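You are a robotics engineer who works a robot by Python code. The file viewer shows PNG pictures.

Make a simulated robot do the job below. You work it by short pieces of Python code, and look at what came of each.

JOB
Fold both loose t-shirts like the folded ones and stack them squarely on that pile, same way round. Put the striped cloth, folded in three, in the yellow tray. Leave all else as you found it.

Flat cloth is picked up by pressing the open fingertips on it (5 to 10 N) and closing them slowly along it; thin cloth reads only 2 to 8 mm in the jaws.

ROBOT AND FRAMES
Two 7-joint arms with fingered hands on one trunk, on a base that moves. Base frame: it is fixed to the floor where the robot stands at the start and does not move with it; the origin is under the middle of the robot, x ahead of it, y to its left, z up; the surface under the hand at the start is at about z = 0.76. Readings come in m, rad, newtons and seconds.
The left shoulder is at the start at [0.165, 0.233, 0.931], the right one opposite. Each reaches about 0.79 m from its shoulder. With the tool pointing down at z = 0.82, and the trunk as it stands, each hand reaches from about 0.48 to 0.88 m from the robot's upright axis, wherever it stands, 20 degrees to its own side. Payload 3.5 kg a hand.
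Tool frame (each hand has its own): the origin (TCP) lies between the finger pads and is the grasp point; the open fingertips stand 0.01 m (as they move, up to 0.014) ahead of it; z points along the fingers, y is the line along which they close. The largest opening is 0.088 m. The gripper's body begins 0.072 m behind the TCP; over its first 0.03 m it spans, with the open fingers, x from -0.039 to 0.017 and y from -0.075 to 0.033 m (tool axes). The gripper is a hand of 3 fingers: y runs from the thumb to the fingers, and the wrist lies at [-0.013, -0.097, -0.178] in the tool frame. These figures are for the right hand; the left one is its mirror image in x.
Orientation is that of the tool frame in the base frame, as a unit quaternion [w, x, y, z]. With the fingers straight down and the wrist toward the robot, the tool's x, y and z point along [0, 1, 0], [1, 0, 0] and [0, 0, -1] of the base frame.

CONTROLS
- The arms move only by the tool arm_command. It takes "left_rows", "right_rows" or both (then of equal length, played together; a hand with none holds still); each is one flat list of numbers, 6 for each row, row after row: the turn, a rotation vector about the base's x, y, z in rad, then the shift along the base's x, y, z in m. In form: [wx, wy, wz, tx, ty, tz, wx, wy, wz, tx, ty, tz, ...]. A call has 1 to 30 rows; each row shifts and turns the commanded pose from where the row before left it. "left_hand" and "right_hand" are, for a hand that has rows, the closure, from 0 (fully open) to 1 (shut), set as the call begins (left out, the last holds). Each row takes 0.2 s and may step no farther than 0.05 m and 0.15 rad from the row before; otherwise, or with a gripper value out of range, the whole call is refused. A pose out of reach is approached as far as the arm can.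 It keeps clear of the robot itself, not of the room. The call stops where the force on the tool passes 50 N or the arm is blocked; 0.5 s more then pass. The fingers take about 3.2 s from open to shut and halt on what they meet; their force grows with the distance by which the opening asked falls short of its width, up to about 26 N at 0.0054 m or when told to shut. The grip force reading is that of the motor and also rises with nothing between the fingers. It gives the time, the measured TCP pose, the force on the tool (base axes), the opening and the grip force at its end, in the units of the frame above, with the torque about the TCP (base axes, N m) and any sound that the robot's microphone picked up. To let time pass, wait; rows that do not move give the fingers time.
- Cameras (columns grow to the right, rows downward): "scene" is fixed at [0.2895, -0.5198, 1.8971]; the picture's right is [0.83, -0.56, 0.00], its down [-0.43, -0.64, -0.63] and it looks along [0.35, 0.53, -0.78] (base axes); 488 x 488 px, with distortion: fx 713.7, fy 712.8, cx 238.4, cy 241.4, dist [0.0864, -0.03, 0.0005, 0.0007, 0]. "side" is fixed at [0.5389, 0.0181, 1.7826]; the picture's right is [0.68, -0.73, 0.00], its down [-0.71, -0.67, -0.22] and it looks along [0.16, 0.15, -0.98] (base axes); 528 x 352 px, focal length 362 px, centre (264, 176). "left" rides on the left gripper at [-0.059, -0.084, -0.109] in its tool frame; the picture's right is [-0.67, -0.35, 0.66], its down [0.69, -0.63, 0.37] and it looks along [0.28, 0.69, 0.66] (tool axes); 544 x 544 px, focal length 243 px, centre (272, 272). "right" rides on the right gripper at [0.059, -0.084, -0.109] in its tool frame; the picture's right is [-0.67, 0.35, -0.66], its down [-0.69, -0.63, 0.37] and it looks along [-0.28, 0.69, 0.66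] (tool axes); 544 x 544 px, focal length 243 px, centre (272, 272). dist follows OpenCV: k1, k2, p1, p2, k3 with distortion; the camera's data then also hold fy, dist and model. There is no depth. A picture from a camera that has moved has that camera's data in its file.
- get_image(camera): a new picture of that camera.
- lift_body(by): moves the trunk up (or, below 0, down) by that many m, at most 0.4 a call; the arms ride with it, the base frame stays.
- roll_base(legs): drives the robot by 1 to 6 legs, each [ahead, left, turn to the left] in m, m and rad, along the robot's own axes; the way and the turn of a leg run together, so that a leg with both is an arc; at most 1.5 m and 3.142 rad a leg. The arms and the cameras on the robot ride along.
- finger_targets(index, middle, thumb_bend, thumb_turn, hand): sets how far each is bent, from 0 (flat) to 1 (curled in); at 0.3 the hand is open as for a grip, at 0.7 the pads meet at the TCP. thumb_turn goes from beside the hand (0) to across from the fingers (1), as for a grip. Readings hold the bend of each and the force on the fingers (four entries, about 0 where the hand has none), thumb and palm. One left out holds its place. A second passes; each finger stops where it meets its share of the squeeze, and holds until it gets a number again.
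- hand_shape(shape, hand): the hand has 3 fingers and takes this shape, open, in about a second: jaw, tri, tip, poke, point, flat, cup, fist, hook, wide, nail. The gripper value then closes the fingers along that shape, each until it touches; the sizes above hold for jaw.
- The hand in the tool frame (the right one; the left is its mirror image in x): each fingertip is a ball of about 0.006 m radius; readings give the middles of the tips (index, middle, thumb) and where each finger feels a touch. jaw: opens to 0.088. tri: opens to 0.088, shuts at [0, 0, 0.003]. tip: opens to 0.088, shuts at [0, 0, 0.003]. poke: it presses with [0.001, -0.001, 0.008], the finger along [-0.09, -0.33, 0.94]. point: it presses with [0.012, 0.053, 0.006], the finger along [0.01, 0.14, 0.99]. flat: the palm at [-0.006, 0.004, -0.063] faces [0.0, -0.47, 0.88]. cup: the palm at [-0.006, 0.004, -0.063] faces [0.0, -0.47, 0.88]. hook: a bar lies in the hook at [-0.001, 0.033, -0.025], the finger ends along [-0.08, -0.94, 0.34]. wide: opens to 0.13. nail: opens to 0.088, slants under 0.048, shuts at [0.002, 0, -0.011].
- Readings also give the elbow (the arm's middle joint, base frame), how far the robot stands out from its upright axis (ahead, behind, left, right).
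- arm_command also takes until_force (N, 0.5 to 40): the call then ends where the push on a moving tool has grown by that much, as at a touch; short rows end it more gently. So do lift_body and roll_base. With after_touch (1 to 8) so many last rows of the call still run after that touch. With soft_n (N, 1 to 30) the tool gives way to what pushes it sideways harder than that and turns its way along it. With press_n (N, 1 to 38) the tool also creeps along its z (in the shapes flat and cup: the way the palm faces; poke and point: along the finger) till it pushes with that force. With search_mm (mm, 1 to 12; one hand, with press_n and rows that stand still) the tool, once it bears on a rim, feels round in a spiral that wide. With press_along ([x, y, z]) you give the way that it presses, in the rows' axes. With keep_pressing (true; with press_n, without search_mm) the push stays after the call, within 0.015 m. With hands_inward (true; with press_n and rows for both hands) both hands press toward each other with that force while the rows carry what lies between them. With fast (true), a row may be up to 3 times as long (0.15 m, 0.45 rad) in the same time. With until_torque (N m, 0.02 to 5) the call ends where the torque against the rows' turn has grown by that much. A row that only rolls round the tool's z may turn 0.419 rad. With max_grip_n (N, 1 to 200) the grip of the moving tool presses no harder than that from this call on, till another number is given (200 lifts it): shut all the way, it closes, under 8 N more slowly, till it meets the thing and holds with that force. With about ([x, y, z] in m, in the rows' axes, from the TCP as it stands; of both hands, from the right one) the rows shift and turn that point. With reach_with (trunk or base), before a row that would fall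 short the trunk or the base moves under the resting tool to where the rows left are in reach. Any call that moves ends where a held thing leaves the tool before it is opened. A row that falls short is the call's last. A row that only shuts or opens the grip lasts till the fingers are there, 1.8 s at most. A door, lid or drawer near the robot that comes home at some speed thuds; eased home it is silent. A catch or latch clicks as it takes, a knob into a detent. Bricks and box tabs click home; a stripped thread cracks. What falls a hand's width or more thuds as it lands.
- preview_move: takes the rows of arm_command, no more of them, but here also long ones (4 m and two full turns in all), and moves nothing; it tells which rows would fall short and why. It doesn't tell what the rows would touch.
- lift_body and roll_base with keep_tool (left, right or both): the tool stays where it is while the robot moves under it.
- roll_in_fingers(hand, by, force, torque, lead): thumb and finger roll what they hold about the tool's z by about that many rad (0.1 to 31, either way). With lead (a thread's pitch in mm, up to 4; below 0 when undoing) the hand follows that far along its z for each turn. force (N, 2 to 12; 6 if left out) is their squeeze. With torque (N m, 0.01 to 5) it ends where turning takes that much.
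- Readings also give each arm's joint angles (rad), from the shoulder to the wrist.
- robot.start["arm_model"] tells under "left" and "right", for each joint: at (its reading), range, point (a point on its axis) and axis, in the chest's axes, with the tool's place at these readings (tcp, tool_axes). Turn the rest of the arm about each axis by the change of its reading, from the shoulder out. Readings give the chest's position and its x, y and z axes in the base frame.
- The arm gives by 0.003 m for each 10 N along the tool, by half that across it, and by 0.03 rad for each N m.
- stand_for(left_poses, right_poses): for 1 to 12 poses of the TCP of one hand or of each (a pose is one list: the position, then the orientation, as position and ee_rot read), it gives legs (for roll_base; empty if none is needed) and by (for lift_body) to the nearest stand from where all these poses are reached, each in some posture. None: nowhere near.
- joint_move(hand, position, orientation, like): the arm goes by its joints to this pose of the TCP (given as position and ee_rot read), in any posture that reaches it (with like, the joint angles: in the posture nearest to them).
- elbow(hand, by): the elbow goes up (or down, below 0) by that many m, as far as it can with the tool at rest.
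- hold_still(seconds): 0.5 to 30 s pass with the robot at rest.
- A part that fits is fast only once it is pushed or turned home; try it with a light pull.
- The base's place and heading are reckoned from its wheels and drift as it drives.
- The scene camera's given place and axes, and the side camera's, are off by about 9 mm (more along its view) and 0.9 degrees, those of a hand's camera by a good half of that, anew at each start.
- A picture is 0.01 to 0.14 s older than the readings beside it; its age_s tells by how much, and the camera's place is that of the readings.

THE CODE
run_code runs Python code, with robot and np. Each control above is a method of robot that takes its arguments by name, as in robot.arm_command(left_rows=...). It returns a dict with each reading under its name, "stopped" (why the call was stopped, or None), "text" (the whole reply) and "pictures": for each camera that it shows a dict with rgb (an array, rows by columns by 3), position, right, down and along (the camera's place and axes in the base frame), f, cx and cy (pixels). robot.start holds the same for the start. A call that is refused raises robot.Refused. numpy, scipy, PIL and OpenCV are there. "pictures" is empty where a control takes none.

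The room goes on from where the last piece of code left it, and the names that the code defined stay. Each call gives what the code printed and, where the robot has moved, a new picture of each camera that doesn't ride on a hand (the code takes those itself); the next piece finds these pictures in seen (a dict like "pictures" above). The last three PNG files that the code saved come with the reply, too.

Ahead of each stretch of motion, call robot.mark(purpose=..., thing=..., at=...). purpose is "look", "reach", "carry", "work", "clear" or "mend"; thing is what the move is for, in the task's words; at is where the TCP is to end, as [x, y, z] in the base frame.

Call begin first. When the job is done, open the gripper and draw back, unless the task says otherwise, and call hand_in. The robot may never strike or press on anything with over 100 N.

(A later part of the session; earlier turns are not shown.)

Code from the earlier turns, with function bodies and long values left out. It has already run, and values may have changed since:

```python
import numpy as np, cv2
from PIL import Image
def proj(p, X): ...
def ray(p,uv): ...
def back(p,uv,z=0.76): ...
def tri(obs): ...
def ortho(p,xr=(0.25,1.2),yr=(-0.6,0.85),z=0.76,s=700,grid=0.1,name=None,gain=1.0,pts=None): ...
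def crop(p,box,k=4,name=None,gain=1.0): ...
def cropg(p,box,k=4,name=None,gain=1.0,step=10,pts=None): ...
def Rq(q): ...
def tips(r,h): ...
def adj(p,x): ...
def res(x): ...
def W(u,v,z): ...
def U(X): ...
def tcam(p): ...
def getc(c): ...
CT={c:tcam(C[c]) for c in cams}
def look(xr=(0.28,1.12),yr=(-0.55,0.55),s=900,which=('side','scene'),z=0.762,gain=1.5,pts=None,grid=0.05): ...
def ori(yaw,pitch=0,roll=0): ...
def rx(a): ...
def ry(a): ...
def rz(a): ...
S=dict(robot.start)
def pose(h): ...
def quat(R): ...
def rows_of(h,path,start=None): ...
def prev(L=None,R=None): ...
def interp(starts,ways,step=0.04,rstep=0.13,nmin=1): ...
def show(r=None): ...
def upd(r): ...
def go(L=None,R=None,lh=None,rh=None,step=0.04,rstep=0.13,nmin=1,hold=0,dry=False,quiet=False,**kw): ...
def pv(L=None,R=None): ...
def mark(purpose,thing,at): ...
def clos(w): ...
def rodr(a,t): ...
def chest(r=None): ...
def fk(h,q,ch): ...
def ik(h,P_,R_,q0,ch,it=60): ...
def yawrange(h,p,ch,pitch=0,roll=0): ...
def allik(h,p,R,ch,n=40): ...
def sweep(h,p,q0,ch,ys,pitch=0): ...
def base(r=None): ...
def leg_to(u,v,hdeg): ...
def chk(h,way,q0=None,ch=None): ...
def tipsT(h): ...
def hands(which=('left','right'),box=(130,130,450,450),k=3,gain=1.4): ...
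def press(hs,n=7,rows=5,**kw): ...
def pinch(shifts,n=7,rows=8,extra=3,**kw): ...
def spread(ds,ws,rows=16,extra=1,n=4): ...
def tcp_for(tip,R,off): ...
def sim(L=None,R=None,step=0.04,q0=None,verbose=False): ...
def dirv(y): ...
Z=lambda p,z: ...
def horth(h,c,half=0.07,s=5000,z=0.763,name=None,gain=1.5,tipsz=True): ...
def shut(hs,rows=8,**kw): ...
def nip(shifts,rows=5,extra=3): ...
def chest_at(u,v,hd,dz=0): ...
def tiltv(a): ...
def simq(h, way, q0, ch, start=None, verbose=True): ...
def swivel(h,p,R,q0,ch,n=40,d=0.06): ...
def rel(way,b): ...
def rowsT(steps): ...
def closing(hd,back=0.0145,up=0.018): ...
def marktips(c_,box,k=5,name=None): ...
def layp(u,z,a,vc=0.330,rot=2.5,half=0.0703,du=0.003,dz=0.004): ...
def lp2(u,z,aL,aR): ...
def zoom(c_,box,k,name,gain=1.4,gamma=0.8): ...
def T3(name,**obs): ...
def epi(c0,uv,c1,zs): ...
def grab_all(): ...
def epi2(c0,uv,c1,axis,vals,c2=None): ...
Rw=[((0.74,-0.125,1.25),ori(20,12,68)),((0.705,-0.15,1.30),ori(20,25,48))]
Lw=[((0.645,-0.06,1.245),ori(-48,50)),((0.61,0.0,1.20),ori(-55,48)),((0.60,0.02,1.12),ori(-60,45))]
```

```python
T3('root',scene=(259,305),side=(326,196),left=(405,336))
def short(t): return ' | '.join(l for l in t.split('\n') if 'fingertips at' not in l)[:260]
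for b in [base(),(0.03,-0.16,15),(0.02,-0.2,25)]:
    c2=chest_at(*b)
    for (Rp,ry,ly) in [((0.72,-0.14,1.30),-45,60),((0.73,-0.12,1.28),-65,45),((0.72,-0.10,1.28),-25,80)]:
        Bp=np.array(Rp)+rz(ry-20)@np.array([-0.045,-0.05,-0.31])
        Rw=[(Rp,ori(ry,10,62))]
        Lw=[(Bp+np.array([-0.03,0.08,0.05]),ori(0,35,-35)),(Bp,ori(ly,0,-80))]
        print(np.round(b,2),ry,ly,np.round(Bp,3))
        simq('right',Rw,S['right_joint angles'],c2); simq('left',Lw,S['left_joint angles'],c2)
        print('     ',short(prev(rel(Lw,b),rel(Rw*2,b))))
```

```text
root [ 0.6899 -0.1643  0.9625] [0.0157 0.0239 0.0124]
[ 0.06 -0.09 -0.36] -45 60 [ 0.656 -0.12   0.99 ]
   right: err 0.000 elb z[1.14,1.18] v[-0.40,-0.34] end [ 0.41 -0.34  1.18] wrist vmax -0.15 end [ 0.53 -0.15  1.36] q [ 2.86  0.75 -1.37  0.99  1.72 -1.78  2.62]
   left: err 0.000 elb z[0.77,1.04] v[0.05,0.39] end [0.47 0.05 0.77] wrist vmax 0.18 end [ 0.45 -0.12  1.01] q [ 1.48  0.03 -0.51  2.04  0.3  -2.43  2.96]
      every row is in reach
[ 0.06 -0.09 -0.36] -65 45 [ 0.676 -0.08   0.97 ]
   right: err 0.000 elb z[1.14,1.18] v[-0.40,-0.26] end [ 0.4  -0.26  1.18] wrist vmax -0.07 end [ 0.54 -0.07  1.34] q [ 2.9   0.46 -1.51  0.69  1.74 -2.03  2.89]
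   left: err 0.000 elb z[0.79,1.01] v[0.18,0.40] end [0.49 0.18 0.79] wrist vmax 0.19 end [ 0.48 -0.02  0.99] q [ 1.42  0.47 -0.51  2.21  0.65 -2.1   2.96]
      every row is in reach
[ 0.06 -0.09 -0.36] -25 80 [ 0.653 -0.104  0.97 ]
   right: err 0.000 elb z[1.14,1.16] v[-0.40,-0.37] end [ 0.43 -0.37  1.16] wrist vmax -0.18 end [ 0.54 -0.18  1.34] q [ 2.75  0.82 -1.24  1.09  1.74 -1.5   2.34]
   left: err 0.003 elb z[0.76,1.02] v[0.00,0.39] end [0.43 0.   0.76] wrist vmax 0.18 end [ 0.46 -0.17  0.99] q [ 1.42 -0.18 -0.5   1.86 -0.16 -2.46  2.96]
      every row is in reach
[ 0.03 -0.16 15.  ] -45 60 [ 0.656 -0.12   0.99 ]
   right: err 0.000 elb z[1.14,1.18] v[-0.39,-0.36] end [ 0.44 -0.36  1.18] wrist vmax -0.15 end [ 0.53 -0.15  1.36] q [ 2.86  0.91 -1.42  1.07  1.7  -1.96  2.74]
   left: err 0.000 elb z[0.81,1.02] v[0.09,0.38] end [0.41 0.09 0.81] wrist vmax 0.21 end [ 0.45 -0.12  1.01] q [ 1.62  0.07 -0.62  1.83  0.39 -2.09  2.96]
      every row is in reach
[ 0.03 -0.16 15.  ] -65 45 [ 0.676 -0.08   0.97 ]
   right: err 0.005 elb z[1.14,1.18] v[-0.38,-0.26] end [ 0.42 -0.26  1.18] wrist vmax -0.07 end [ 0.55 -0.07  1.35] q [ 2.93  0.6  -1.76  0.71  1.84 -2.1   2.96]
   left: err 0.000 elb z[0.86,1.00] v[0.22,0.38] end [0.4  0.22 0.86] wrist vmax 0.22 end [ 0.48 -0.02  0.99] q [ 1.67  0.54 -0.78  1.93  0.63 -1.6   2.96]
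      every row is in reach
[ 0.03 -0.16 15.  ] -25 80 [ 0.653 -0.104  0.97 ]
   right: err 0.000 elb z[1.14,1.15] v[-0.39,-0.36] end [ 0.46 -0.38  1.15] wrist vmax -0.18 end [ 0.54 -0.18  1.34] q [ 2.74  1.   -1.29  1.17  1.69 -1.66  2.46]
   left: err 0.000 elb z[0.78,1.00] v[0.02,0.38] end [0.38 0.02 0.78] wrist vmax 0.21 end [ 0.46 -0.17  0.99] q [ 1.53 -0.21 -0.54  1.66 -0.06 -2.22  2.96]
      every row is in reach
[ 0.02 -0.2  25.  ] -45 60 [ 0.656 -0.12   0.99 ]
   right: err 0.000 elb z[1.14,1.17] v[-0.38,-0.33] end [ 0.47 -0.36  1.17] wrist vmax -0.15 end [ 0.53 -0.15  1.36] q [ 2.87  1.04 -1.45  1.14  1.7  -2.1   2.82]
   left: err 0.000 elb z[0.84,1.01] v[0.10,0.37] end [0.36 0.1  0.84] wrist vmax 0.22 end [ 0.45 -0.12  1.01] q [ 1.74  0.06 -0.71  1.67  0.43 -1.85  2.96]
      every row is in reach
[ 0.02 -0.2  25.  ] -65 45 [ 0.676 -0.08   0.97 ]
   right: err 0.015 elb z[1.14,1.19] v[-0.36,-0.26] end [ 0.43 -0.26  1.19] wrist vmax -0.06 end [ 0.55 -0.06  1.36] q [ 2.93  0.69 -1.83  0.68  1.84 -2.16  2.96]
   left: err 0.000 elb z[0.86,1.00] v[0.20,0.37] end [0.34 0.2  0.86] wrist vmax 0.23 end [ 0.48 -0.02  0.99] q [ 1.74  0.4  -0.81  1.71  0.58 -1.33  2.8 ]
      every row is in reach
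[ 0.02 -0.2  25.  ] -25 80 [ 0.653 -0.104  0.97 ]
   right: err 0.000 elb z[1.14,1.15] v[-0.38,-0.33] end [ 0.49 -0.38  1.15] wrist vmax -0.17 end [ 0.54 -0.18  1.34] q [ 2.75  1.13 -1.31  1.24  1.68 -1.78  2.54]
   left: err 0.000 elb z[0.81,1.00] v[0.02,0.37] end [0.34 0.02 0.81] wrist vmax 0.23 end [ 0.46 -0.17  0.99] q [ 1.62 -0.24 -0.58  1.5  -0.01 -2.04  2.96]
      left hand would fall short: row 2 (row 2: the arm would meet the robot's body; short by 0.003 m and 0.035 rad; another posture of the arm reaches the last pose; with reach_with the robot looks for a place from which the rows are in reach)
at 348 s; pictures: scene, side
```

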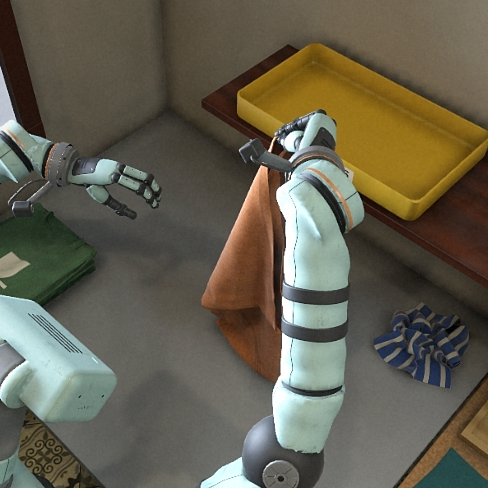

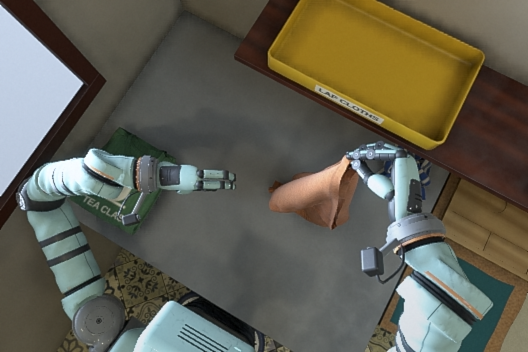

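```python
mark('reach','orange t-shirt',(0.44,-0.13,1.02))
r=upd(robot.roll_base(legs=[leg_to(-0.17,-0.11,0)])); show(r); print(base())
Rw=[((0.485,-0.15,1.32),ori(-15,18,55)),((0.49,-0.13,1.335),ori(-50,14,62))]
Lw=[((0.35,0.04,1.09),ori(-35,45,-10)),((0.33,0.02,1.06),ori(-5,35,-35))]
sim(L=Lw,R=Rw,step=0.03)
```

```text
t=350.8 stopped=None
 left: p=[0.3738 0.0051 1.1198] F=[-0.4 -0.9 -1.2] w=0.0411 g=0.0 ff=[0.1, 0.0, 0.0, 0.0, 0.0, 0.0] elb=[0.168 0.365 0.995] q=[ 1.79  1.45 -0.43  1.93  2.19 -0.95  0.36]
 right: p=[ 0.4806 -0.1653  1.2997] F=[-1.5 -0.3 -1.5] w=0.0000 g=26.2 ff=[0.0, 0.1, 0.0, 0.0, 0.0, 0.1] elb=[ 0.213 -0.406  1.143] q=[ 2.64  0.87 -0.91  0.82  2.1  -1.5   1.35] ['stops so far: 1']
(np.float64(-0.1685165113401372), np.float64(-0.10877152847022697), np.float64(0.04262084703509999))
 left: maxerr 0.000 elbow zmin 0.997 v[0.37,0.40] end [0.14 0.37 1.03] wrist zmin 1.13 zmax 1.17 umax 0.27 vmax 0.19 qend [ 2.07  1.56 -0.66  2.47  1.68 -1.68  2.4 ] q4[1.99,2.47]
 right: maxerr 0.000 elbow zmin 1.146 v[-0.40,-0.26] end [ 0.17 -0.26  1.18] wrist zmin 1.37 zmax 1.39 umax 0.35 vmax -0.11 qend [ 2.93  0.42 -1.25  0.48  1.54 -1.87  2.51] q4[0.48,0.91]
10 rows: every row is in reach
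at 351 s; pictures: scene, side
```

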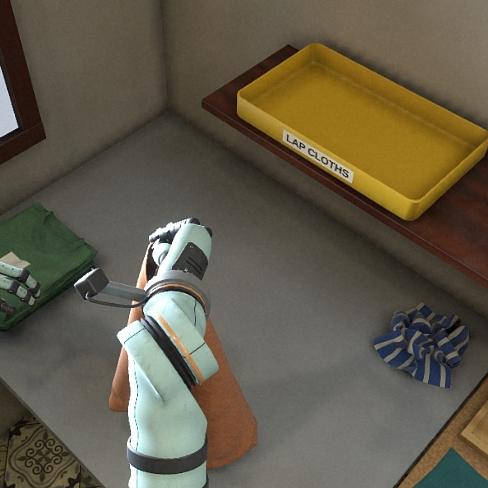

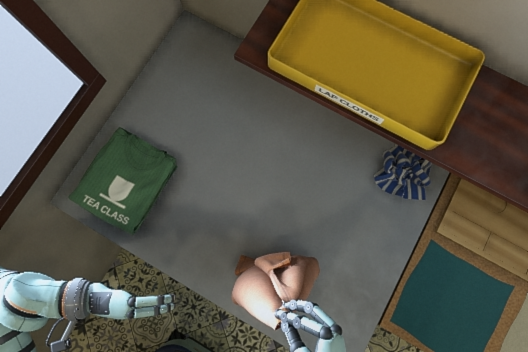

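```python
mark('work','orange t-shirt',(0.49,-0.14,1.335))
Rw=[((0.485,-0.155,1.325),ori(-15,18,55)),((0.49,-0.14,1.335),ori(-58,14,62))]
sim(R=Rw)
go(R=Rw,step=0.03,rstep=0.11)
grab_all()
zoom('scene',(60,190,300,488),3,'a.png',gain=1.2)
zoom('left',(0,0,544,544),2,'b.png',gain=1.2)
zoom('side',(200,220,380,352),6,'c.png',gain=1.2)
```

```text
right: maxerr 0.003 elbow zmin 1.147 v[-0.40,-0.22] end [ 0.15 -0.22  1.18] wrist zmin 1.38 zmax 1.39 umax 0.35 vmax -0.10 qend [ 2.93  0.27 -0.96  0.24  1.16 -1.92  2.48] q4[0.24,0.88]
11 rows: every row is in reach
t=353.8 stopped=None
 left: p=[0.3732 0.0051 1.1201] F=[-0.3  0.1 -1.8] w=0.0411 g=0.1 ff=[0.0, 0.0, 0.1, 0.1, 0.0, 0.0] elb=[0.168 0.365 0.995] q=[ 1.79  1.45 -0.43  1.93  2.19 -0.95  0.36]
 right: p=[ 0.489  -0.1408  1.3364] F=[-0.1  1.5  0. ] w=0.0000 g=26.0 ff=[0.0, 0.0, 0.0, 0.0, 0.0, 0.0] elb=[ 0.156 -0.242  1.184] q=[ 2.94  0.36 -1.21  0.37  1.46 -1.93  2.52] ["right joints allow a turn about the tool's z of: [0.0, -2.618]", 'stops so far: 1']
at 354 s; pictures: scene, side, a.png, b.png, c.png
```

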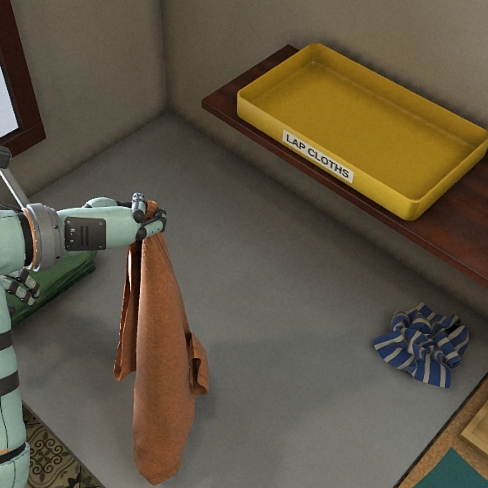

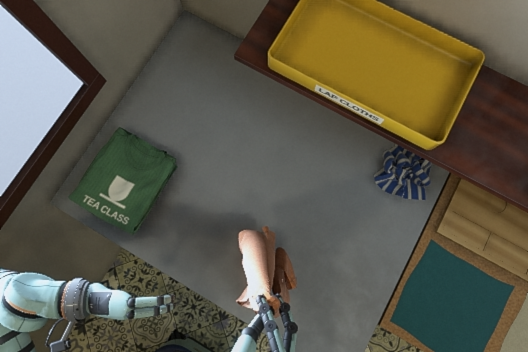

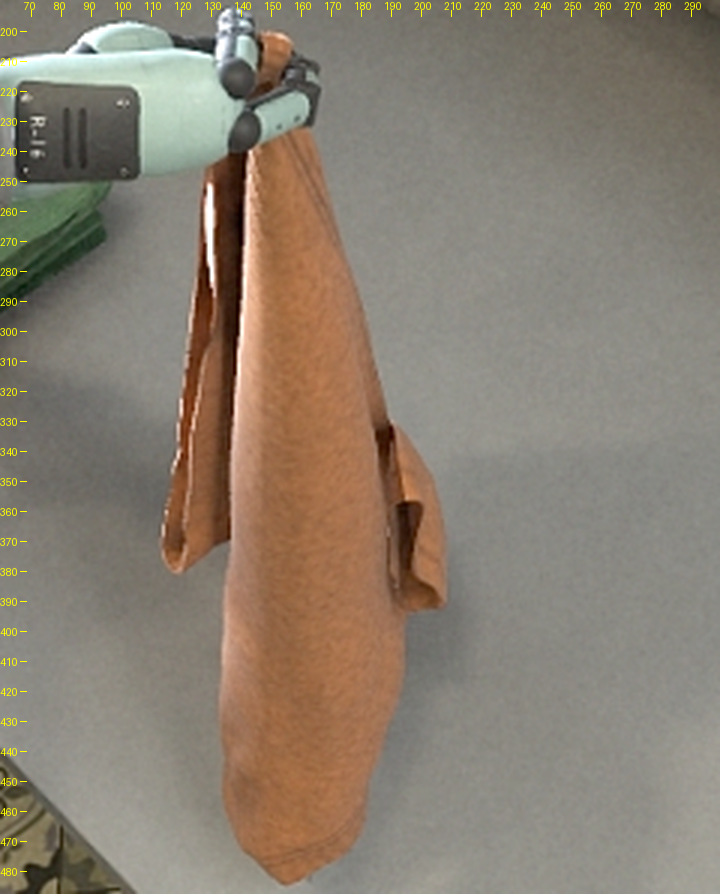

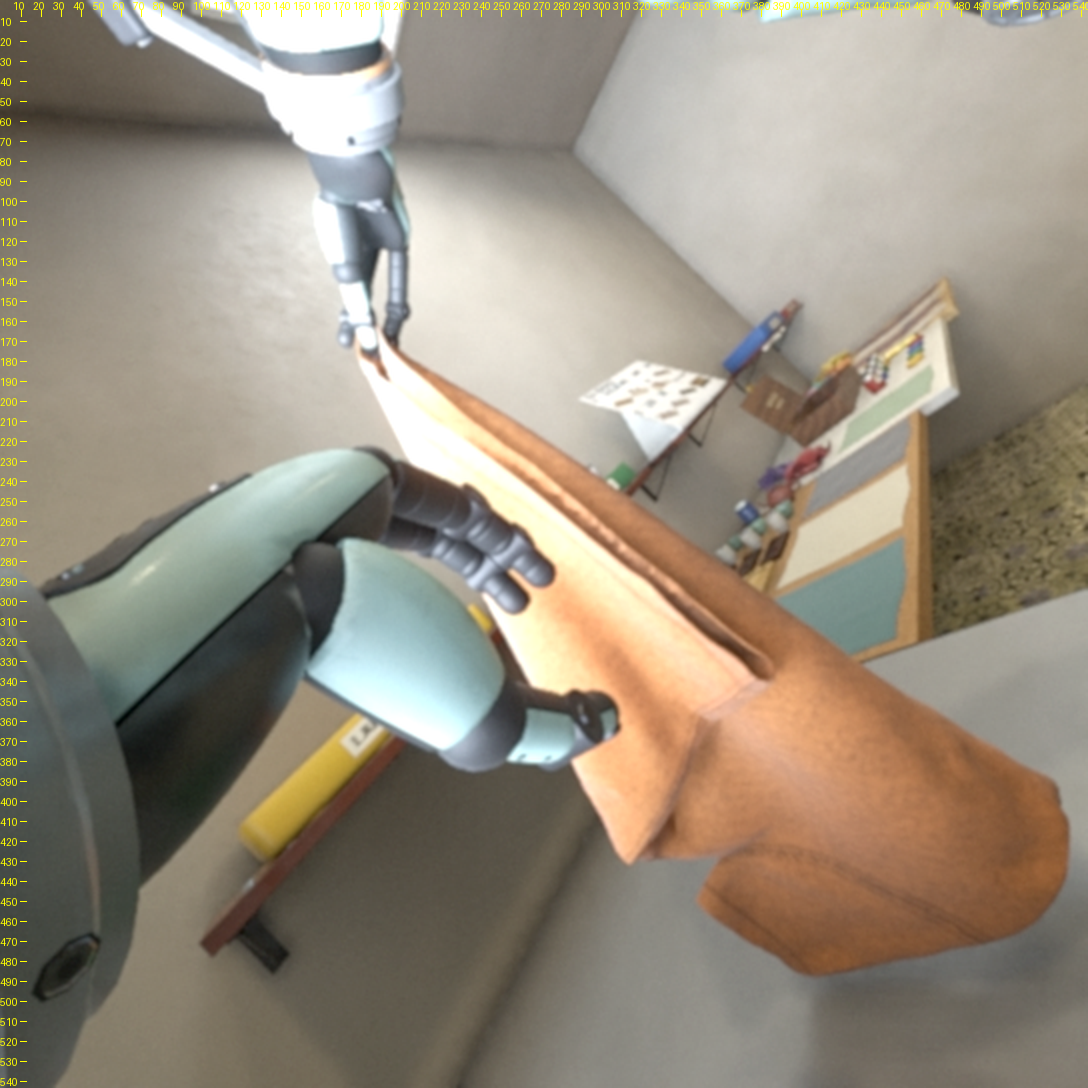

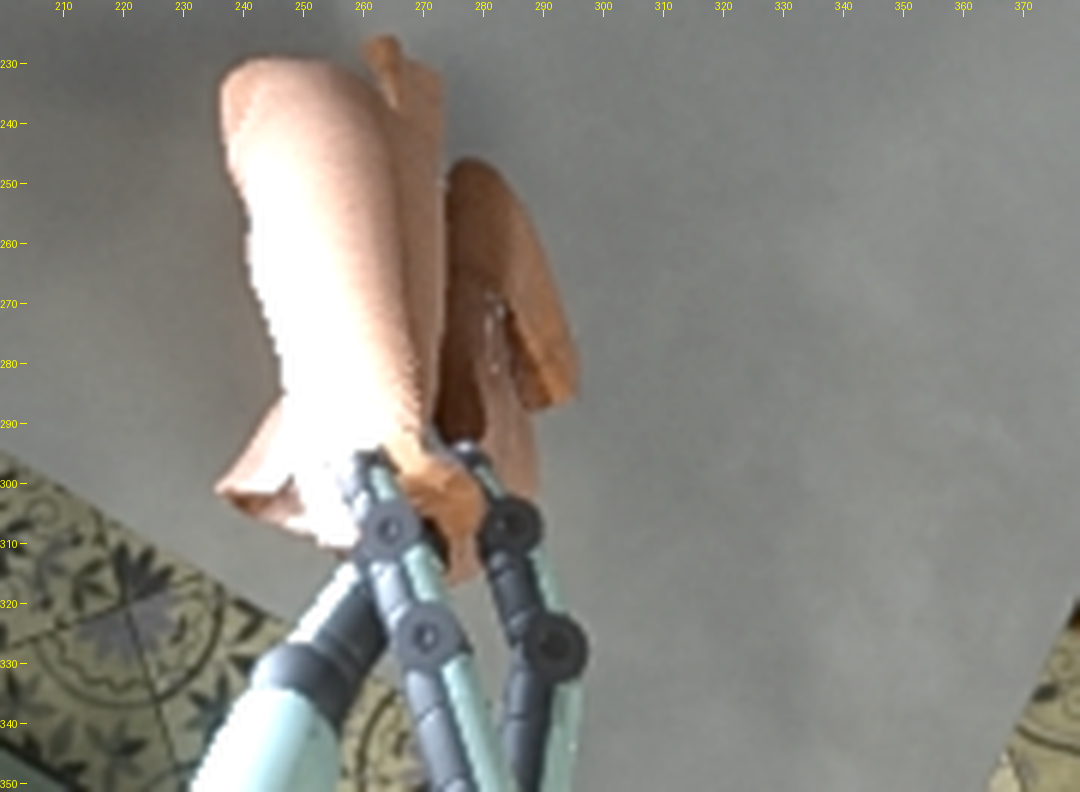

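```python
print(S['right_fingertips'],S['right_bend'])
cB=T3('B',scene=(118,380.5),left=(383,339),side=(237,301))
T3('root',left=(352,358),side=(248,285))
zoom('left',(300,270,420,400),8,'b.png',gain=1.0,gamma=1.3)
for ly in (25,35,45):
    RB=ori(ly,0,-85); Bp=cB+0.02*RB[:,2]+np.array([0,0,0.018])
    Lw=[((0.36,0.0,1.07),ori(-20,35,-35)),(Bp-0.05*RB[:,2],RB),(Bp,RB)]
    sim(L=Lw,step=0.03)
```

```text
[[0.004, -0.0103, -0.0013], [-0.0109, 0.0063, 0.0059], [-0.0071, 0.0027, 0.0003]] [0.75, 0.66, 0.7, 1.0]
B [ 0.4244 -0.1137  1.0076] [0.0061 0.0037 0.0053]
root [ 0.467  -0.1081  1.0088] [0.0054 0.0054]
 left: maxerr 0.000 elbow zmin 0.875 v[0.23,0.38] end [0.27 0.23 0.88] wrist zmin 1.03 zmax 1.17 umax 0.27 vmax 0.17 qend [ 1.62  0.78 -0.62  2.19  0.82 -1.56  2.96] q4[2.00,2.38]
17 rows: every row is in reach
 left: maxerr 0.000 elbow zmin 0.818 v[0.17,0.38] end [0.28 0.17 0.83] wrist zmin 1.03 zmax 1.17 umax 0.27 vmax 0.17 qend [ 1.55  0.51 -0.5   2.18  0.73 -1.93  2.94] q4[2.00,2.43]
17 rows: every row is in reach
 left: maxerr 0.000 elbow zmin 0.792 v[0.11,0.38] end [0.27 0.11 0.81] wrist zmin 1.03 zmax 1.17 umax 0.27 vmax 0.17 qend [ 1.54  0.32 -0.48  2.14  0.59 -2.16  2.96] q4[2.00,2.47]
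17 rows: every row is in reach
at 356 s; pictures: scene, side, b.png
```

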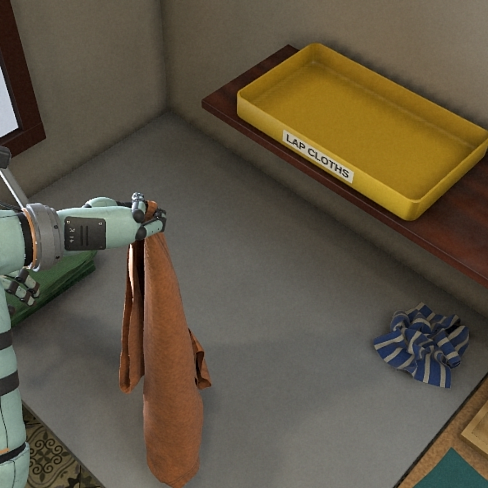

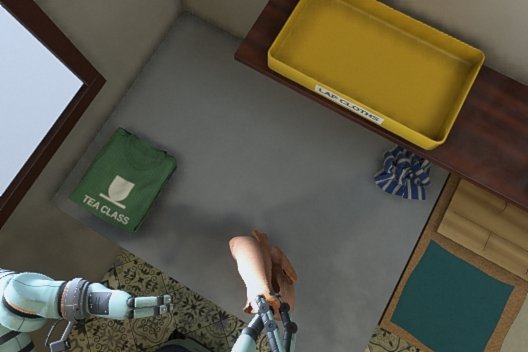

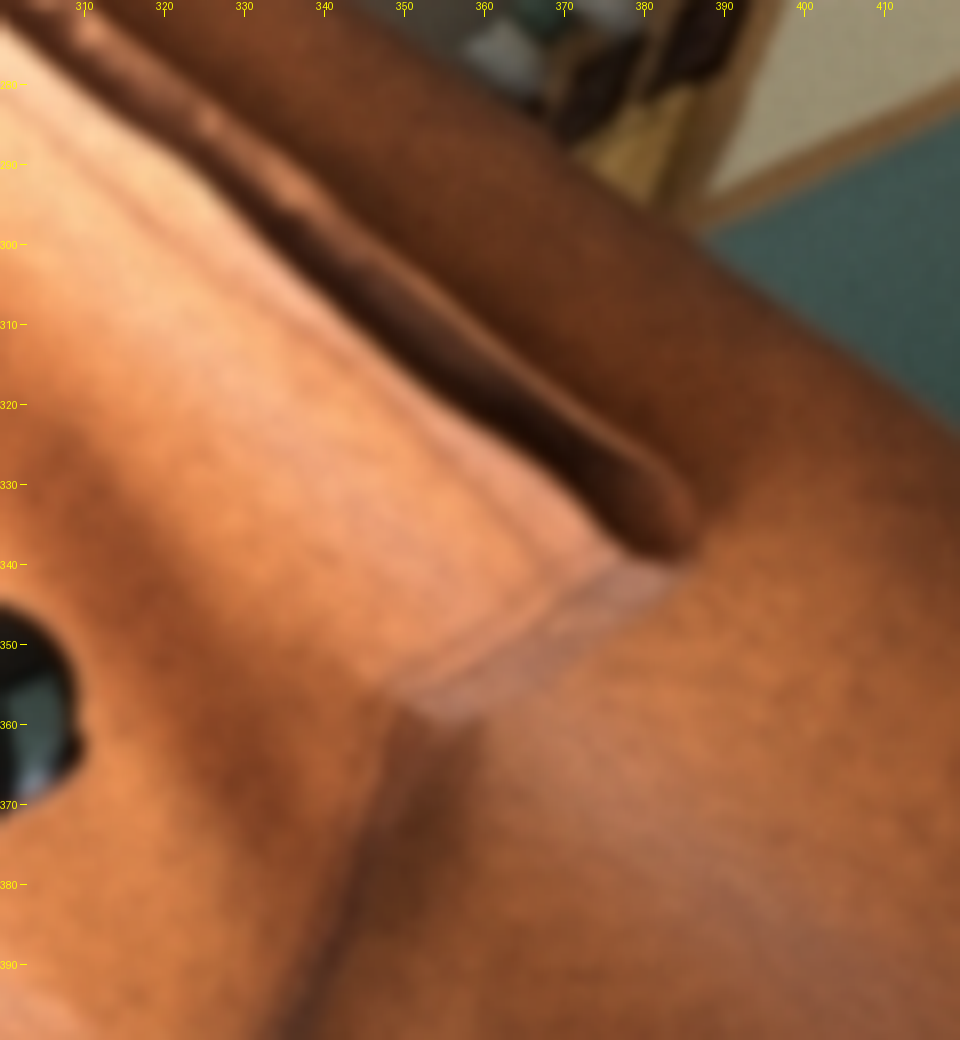

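```python
ims=[]
for i in range(4):
    r=upd(robot.hold_still(seconds=0.6)); ims.append(getc('scene')['rgb'][190:488,90:240])
Image.fromarray(np.hstack(ims)).resize((1200,596)).save('a.png')
show(r); print(S['right_fingertips'])
grab_all()
zoom('left',(150,130,544,524),3,'b.png',gain=1.0,gamma=1.1)
zoom('side',(200,220,330,352),7,'c.png',gain=1.0,gamma=1.1)
```

```text
t=359.0 stopped=None
 left: p=[0.3731 0.0056 1.1201] F=[-0.3 -0.  -1.7] w=0.0411 g=0.1 ff=[0.1, 0.0, 0.1, 0.1, 0.1, 0.1] elb=[0.168 0.365 0.995] q=[ 1.79  1.45 -0.43  1.93  2.19 -0.95  0.36]
 right: p=[ 0.489  -0.1401  1.3364] F=[-0.2  1.5 -0.1] w=0.0000 g=26.4 ff=[0.1, 0.0, 0.0, 0.0, 0.0, 0.0] elb=[ 0.156 -0.242  1.184] q=[ 2.94  0.36 -1.21  0.37  1.46 -1.93  2.52] ['stops so far: 1']
[[0.0029, -0.0109, -0.002], [-0.0109, 0.0063, 0.0059], [-0.0071, 0.0027, 0.0003]]
at 359 s; pictures: scene, side, a.png, b.png, c.png
```

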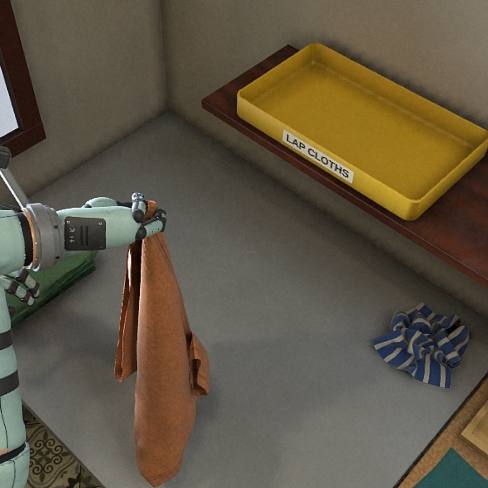

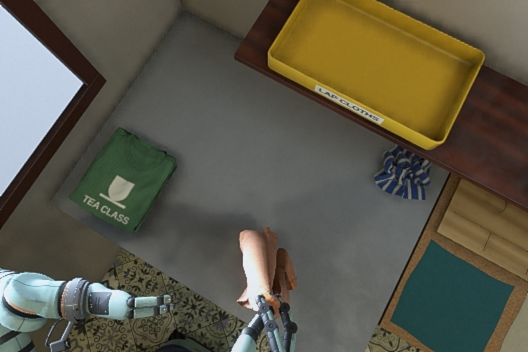

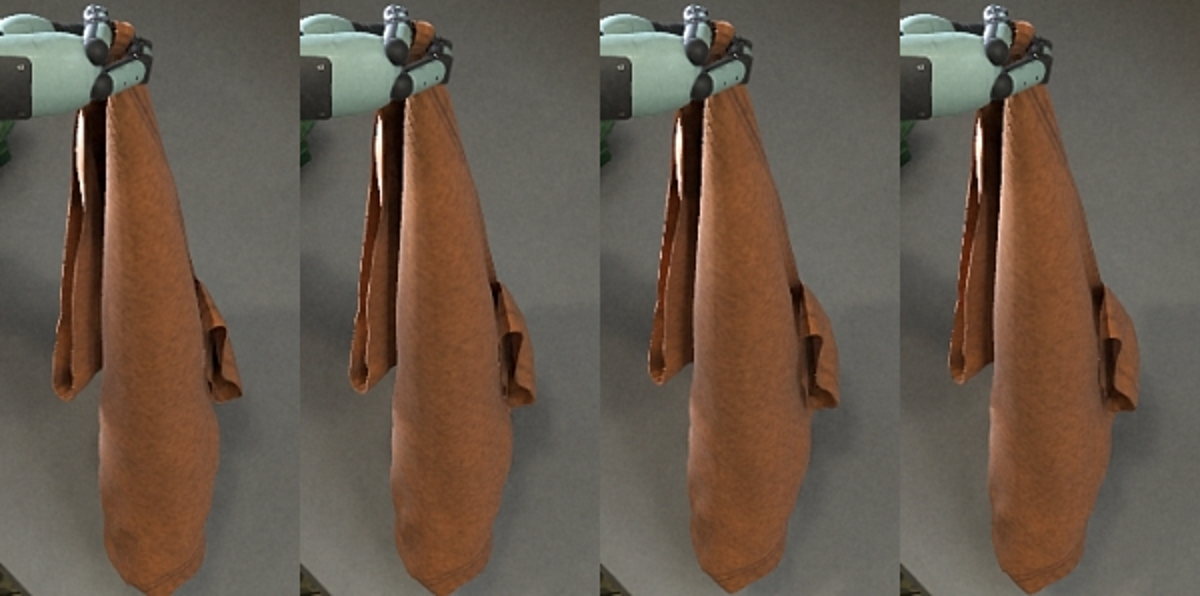

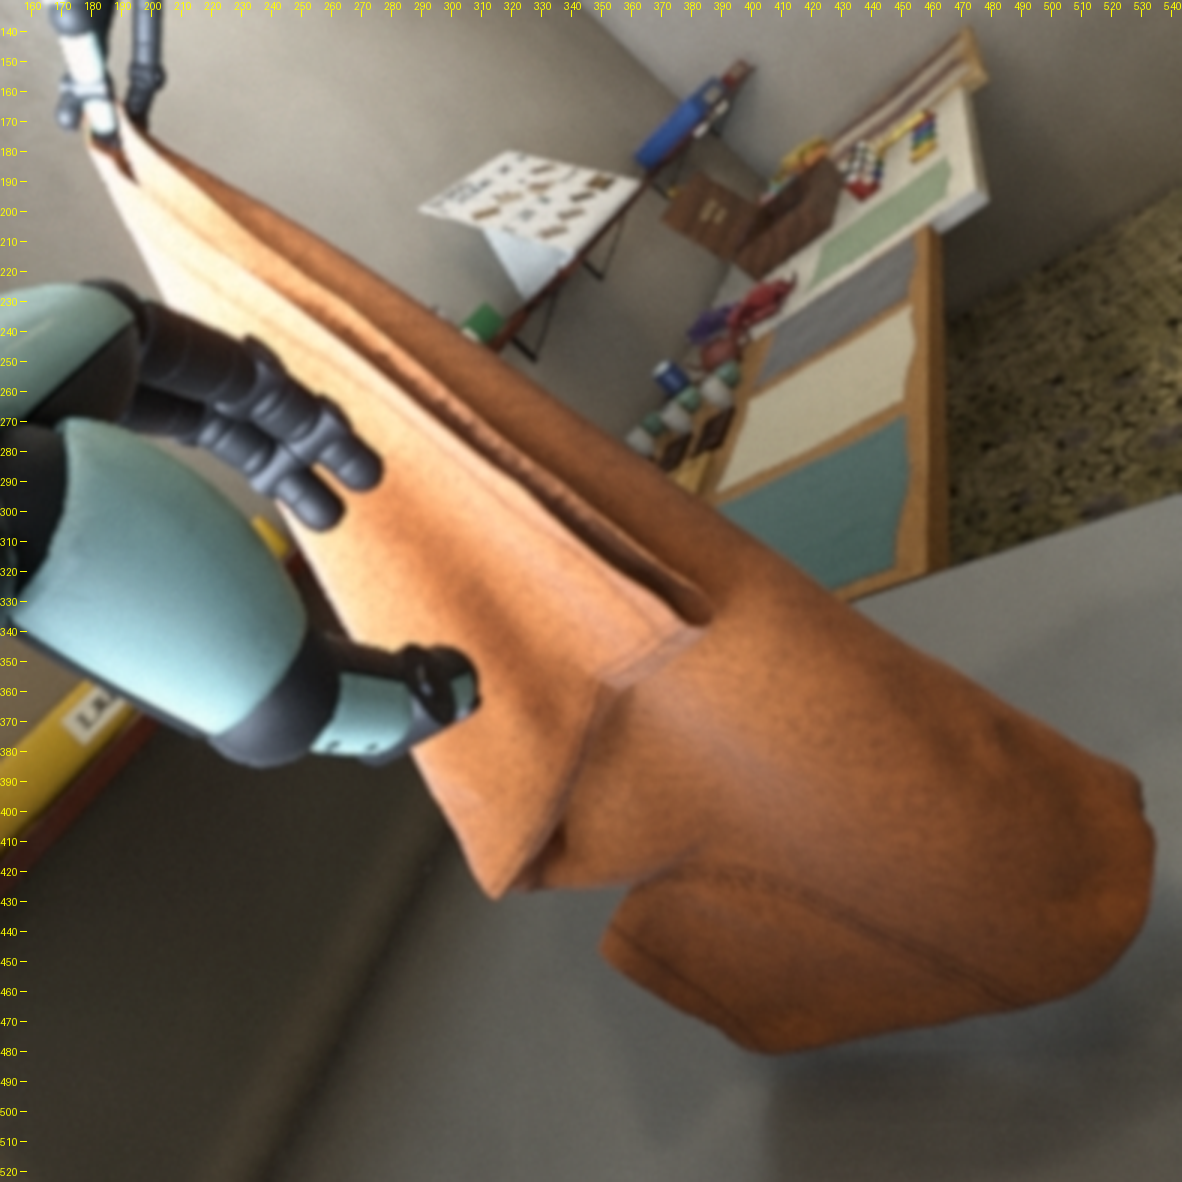

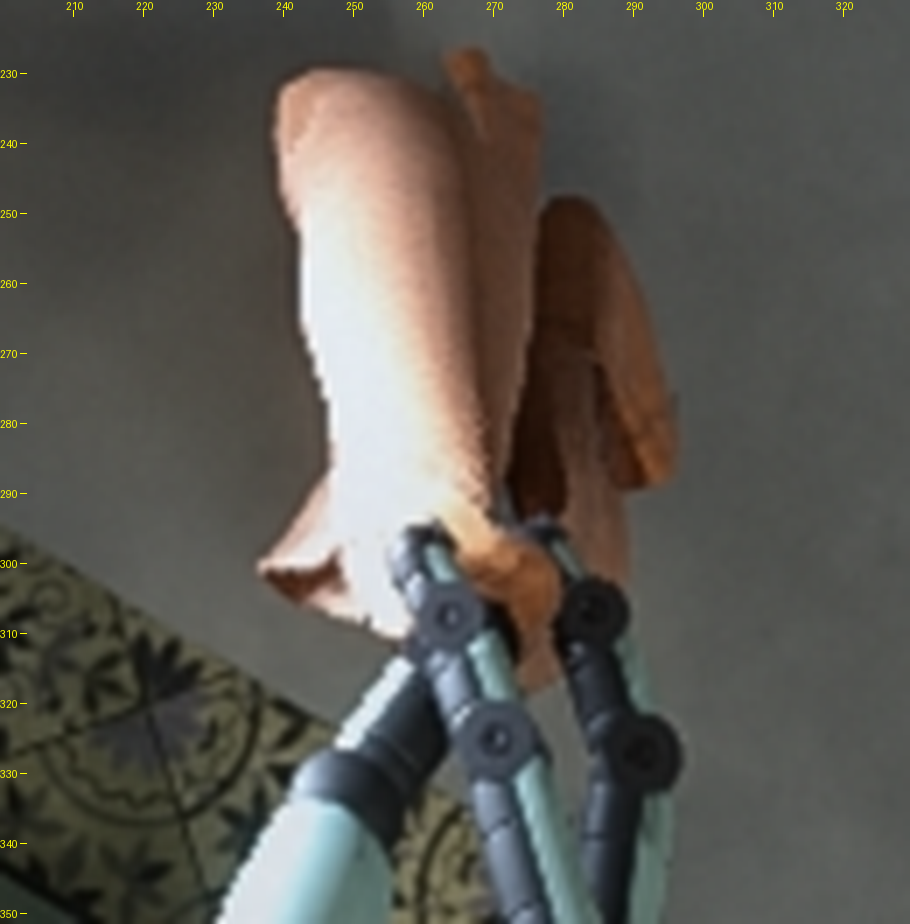

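```python
mark('reach','orange t-shirt',(0.445,-0.113,1.028))
RB=ori(48,0,-85)
Lw=[((0.37,-0.01,1.075),ori(-20,35,-35)),((0.375,-0.07,1.04),ori(20,12,-68)),((0.385,-0.112,1.028),RB)]
sim(L=Lw+[((0.445,-0.113,1.028),RB)],step=0.03)
```

```text
left: maxerr 0.002 elbow zmin 0.784 v[0.06,0.38] end [0.27 0.11 0.81] wrist zmin 1.03 zmax 1.17 umax 0.27 vmax 0.17 qend [ 1.54  0.32 -0.46  2.14  0.58 -2.2   2.96] q4[1.99,2.38]
20 rows: every row is in reach
at 359 s; pictures: scene, side
```

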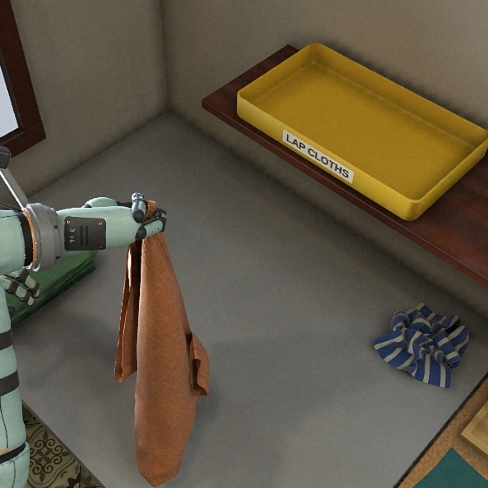

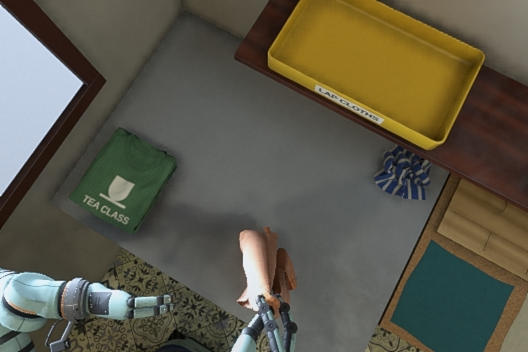

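```python
go(L=Lw,lh=clos(0.055),step=0.03)
grab_all(); print(tipsT('left'))
zoom('left',(150,150,450,450),4,'b.png',gain=1.0,gamma=1.0)
zoom('side',(180,240,310,352),8,'c.png',gain=1.0,gamma=1.1)
zoom('scene',(30,280,200,450),6,'a.png',gain=1.2)
```

```text
t=364.9 stopped=None
 left: p=[ 0.3844 -0.1119  1.0284] F=[-1.1  1.  -1.9] w=0.0535 g=0.0 ff=[0.0, 0.0, 0.1, 0.1, 0.1, 0.0] elb=[0.258 0.062 0.789] q=[ 1.52  0.13 -0.44  2.32  0.63 -2.55  3.  ]
 right: p=[ 0.4889 -0.1413  1.3363] F=[-0.2  0.4 -1.7] w=0.0000 g=25.9 ff=[0.0, 0.0, 0.0, 0.0, 0.0, 0.1] elb=[ 0.154 -0.24   1.183] q=[ 2.95  0.35 -1.21  0.35  1.45 -1.92  2.51] ["left joints allow a turn about the tool's z of: [3.491, -0.175]", 'stops so far: 1']
[[ 0.4088 -0.0901  1.0329]
 [ 0.4082 -0.0883  1.0188]
 [ 0.3626 -0.1392  1.0282]]
at 365 s; pictures: scene, side, b.png, c.png, a.png
```

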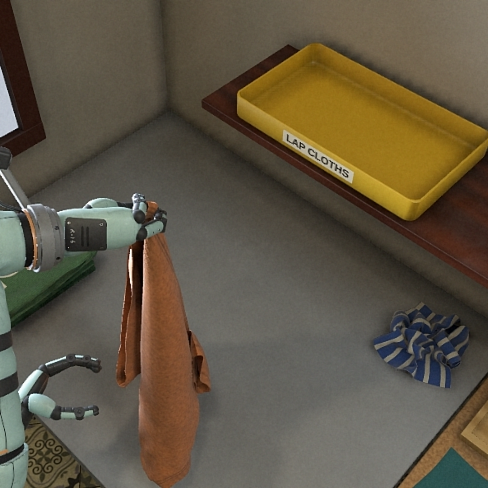

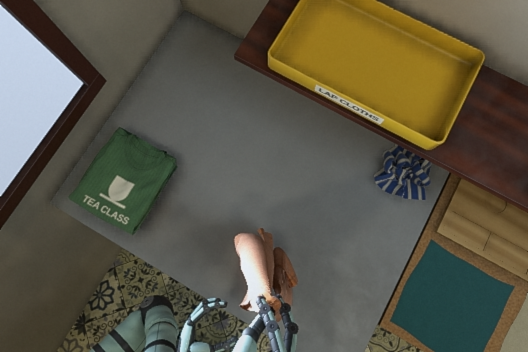

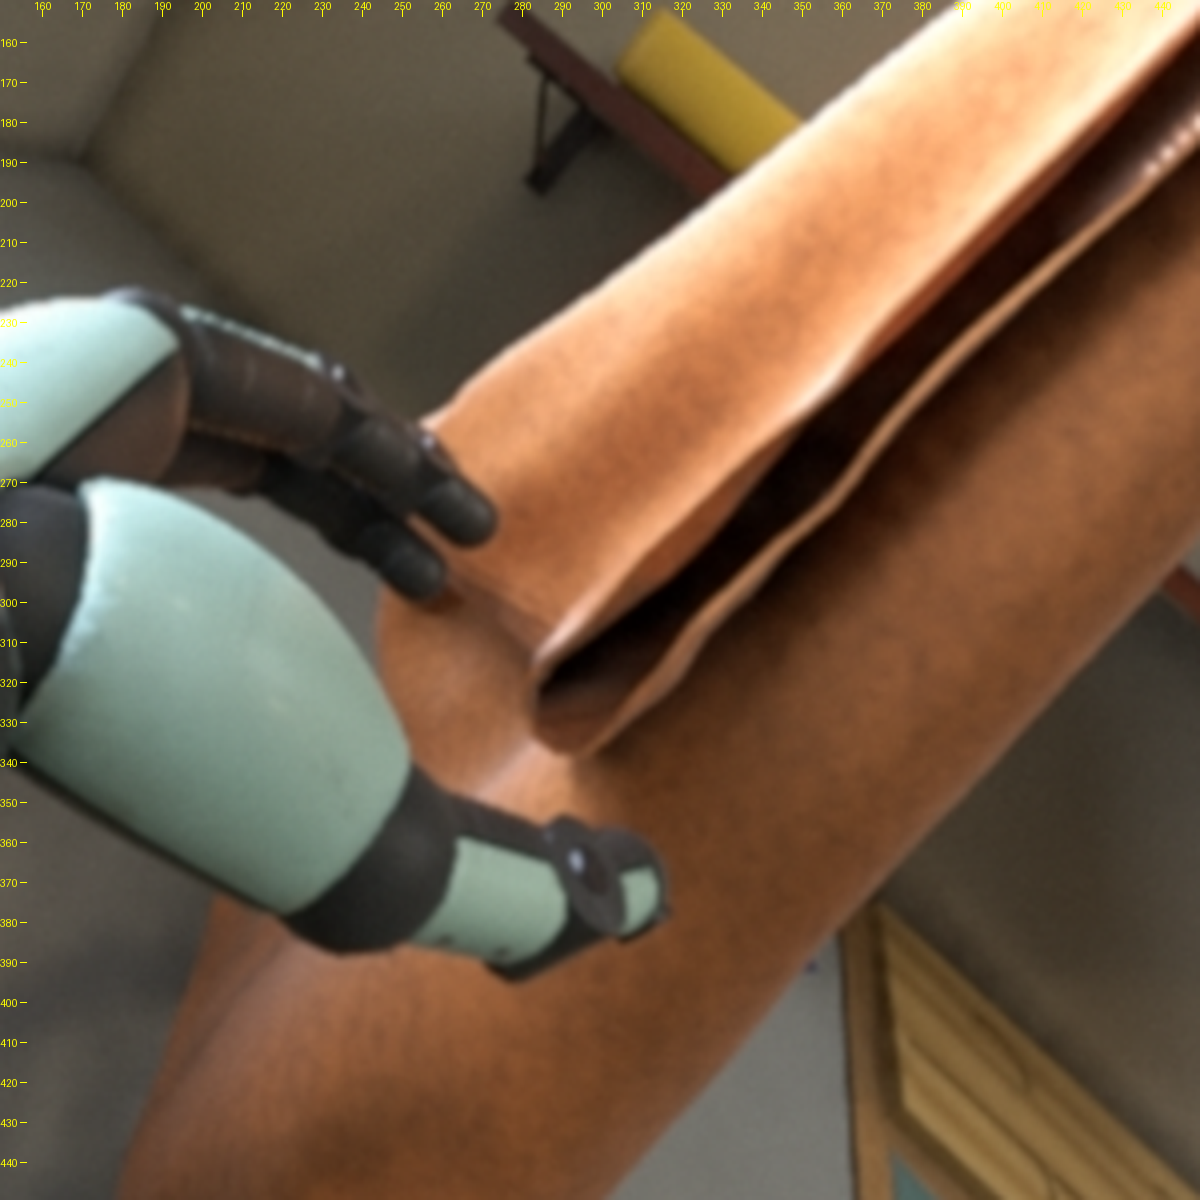

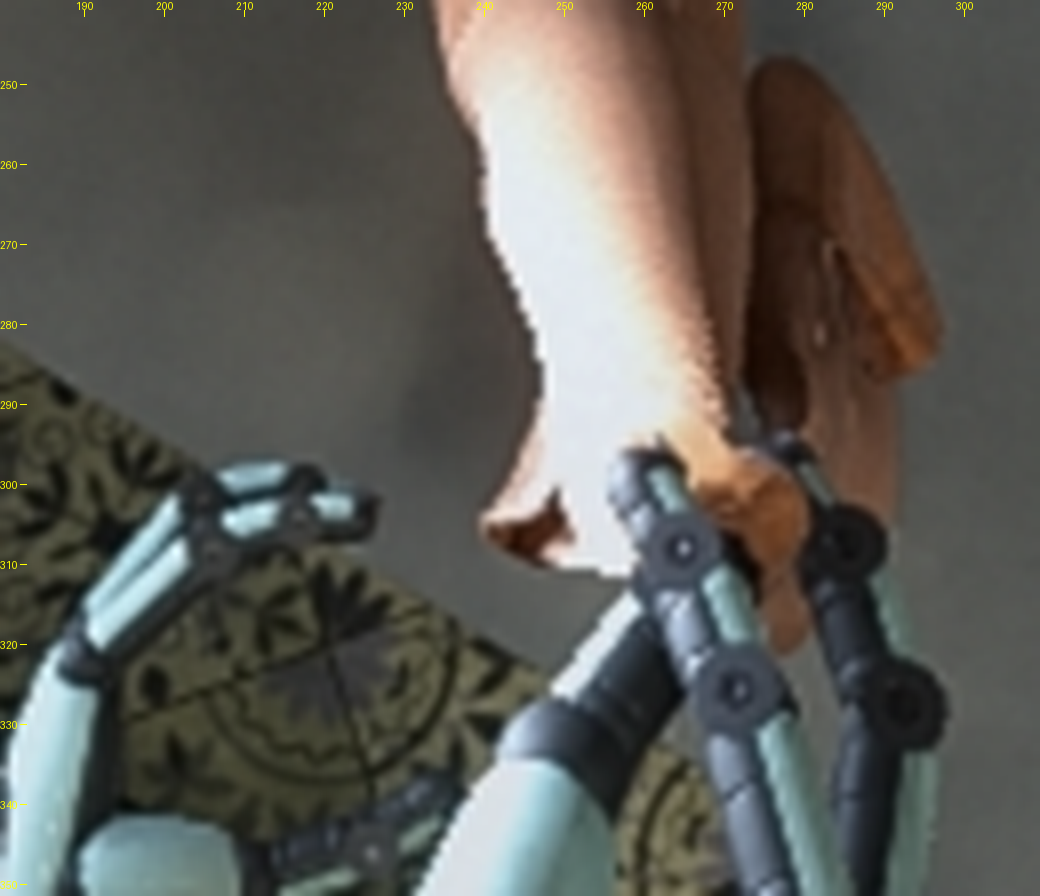

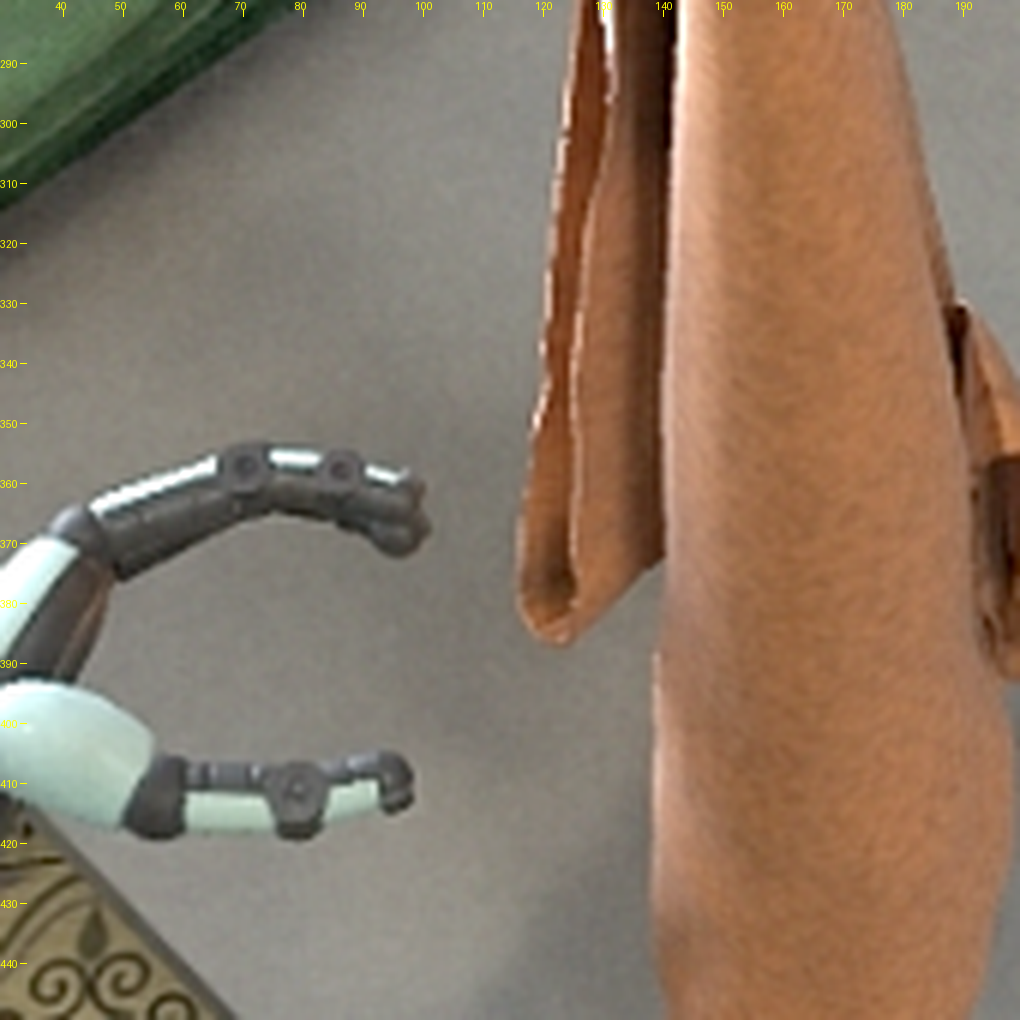

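```python
T3('B bottom',scene=(122,386),left=(287,336),side=(241,306))
T3('B bottom sl',scene=(122,386),left=(287,336))
T3('B front',scene=(116.5,378),left=(283.5,316))
T3('B back',scene=(125.5,378),left=(305,332))
T3('root',left=(262,293),side=(248,286))
for t in tipsT('left'): print(np.ravel(proj(CT['scene'],t)),np.ravel(proj(CT['side'],t)),np.ravel(proj(CT['left'],t)))
print('lobe'); epi2('scene',(139,395),'left',2,(1.04,1.02,1.0,0.98))
```

```text
B bottom [ 0.421  -0.1249  1.0043] [0.0034 0.0024 0.0045]
B bottom sl [ 0.4202 -0.1276  1.0056] [0.0016 0.0016]
B front [ 0.4206 -0.1163  1.0149] [0.0024 0.0024]
B back [ 0.4257 -0.1322  1.0183] [0.0025 0.0025]
root [ 0.4602 -0.1008  1.0002] [0.0125 0.0125]
[ 95.2259 363.6714] [223.443  305.6551] [267.9969 281.8297]
[ 95.4133 368.3651] [223.2876 304.4903] [253.6339 294.4495]
[ 91.9934 410.4971] [233.2387 340.7688] [306.6604 378.4503]
lobe
[ 0.416 -0.172  1.04 ] [368.7 355.7] 
[ 0.422 -0.163  1.02 ] [337.3 359.1] 
[ 0.428 -0.154  1.   ] [310.4 362. ] 
[ 0.434 -0.145  0.98 ] [286.9 364.6]
at 365 s; pictures: none, as the robot has not moved
```

```python
go(L=[((0.42,-0.119,1.027),RB),((0.447,-0.120,1.026),RB)],step=0.012,quiet=True)
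CT['left']=getc('left'); zoom('left',(150,150,450,450),3,'a.png',gain=1.0,gamma=1.0)
nip({'left':(0.003,-0.002,0)},rows=6,extra=5); print(S['left_fingertips'])
grab_all()
zoom('left',(150,150,450,450),4,'b.png',gain=1.0,gamma=1.0)
zoom('scene',(50,280,220,450),6,'c.png',gain=1.2)
```

```text
t=372.3 stopped=None
 left: p=[ 0.45   -0.1226  1.026 ] F=[-1.9  1.1 -1.9] w=0.0000 g=25.9 ff=[0.0, 0.0, 0.0, 0.1, 0.0, 0.0] elb=[0.264 0.083 0.793] q=[ 1.52  0.2  -0.4   2.12  0.46 -2.15  2.82]
 right: p=[ 0.4889 -0.1412  1.3363] F=[ 0.   0.6 -1.5] w=0.0000 g=25.7 ff=[0.0, 0.1, 0.0, 0.0, 0.1, 0.0] elb=[ 0.155 -0.241  1.184] q=[ 2.95  0.36 -1.21  0.36  1.45 -1.93  2.52] ["left joints allow a turn about the tool's z of: [3.665, -0.349]", 'stops so far: 1']
[[-0.0066, 0.0037, 0.0042], [0.0096, 0.001, 0.0043], [0.0015, -0.0056, 0.0035]]
at 372 s; pictures: scene, side, a.png, b.png, c.png
```

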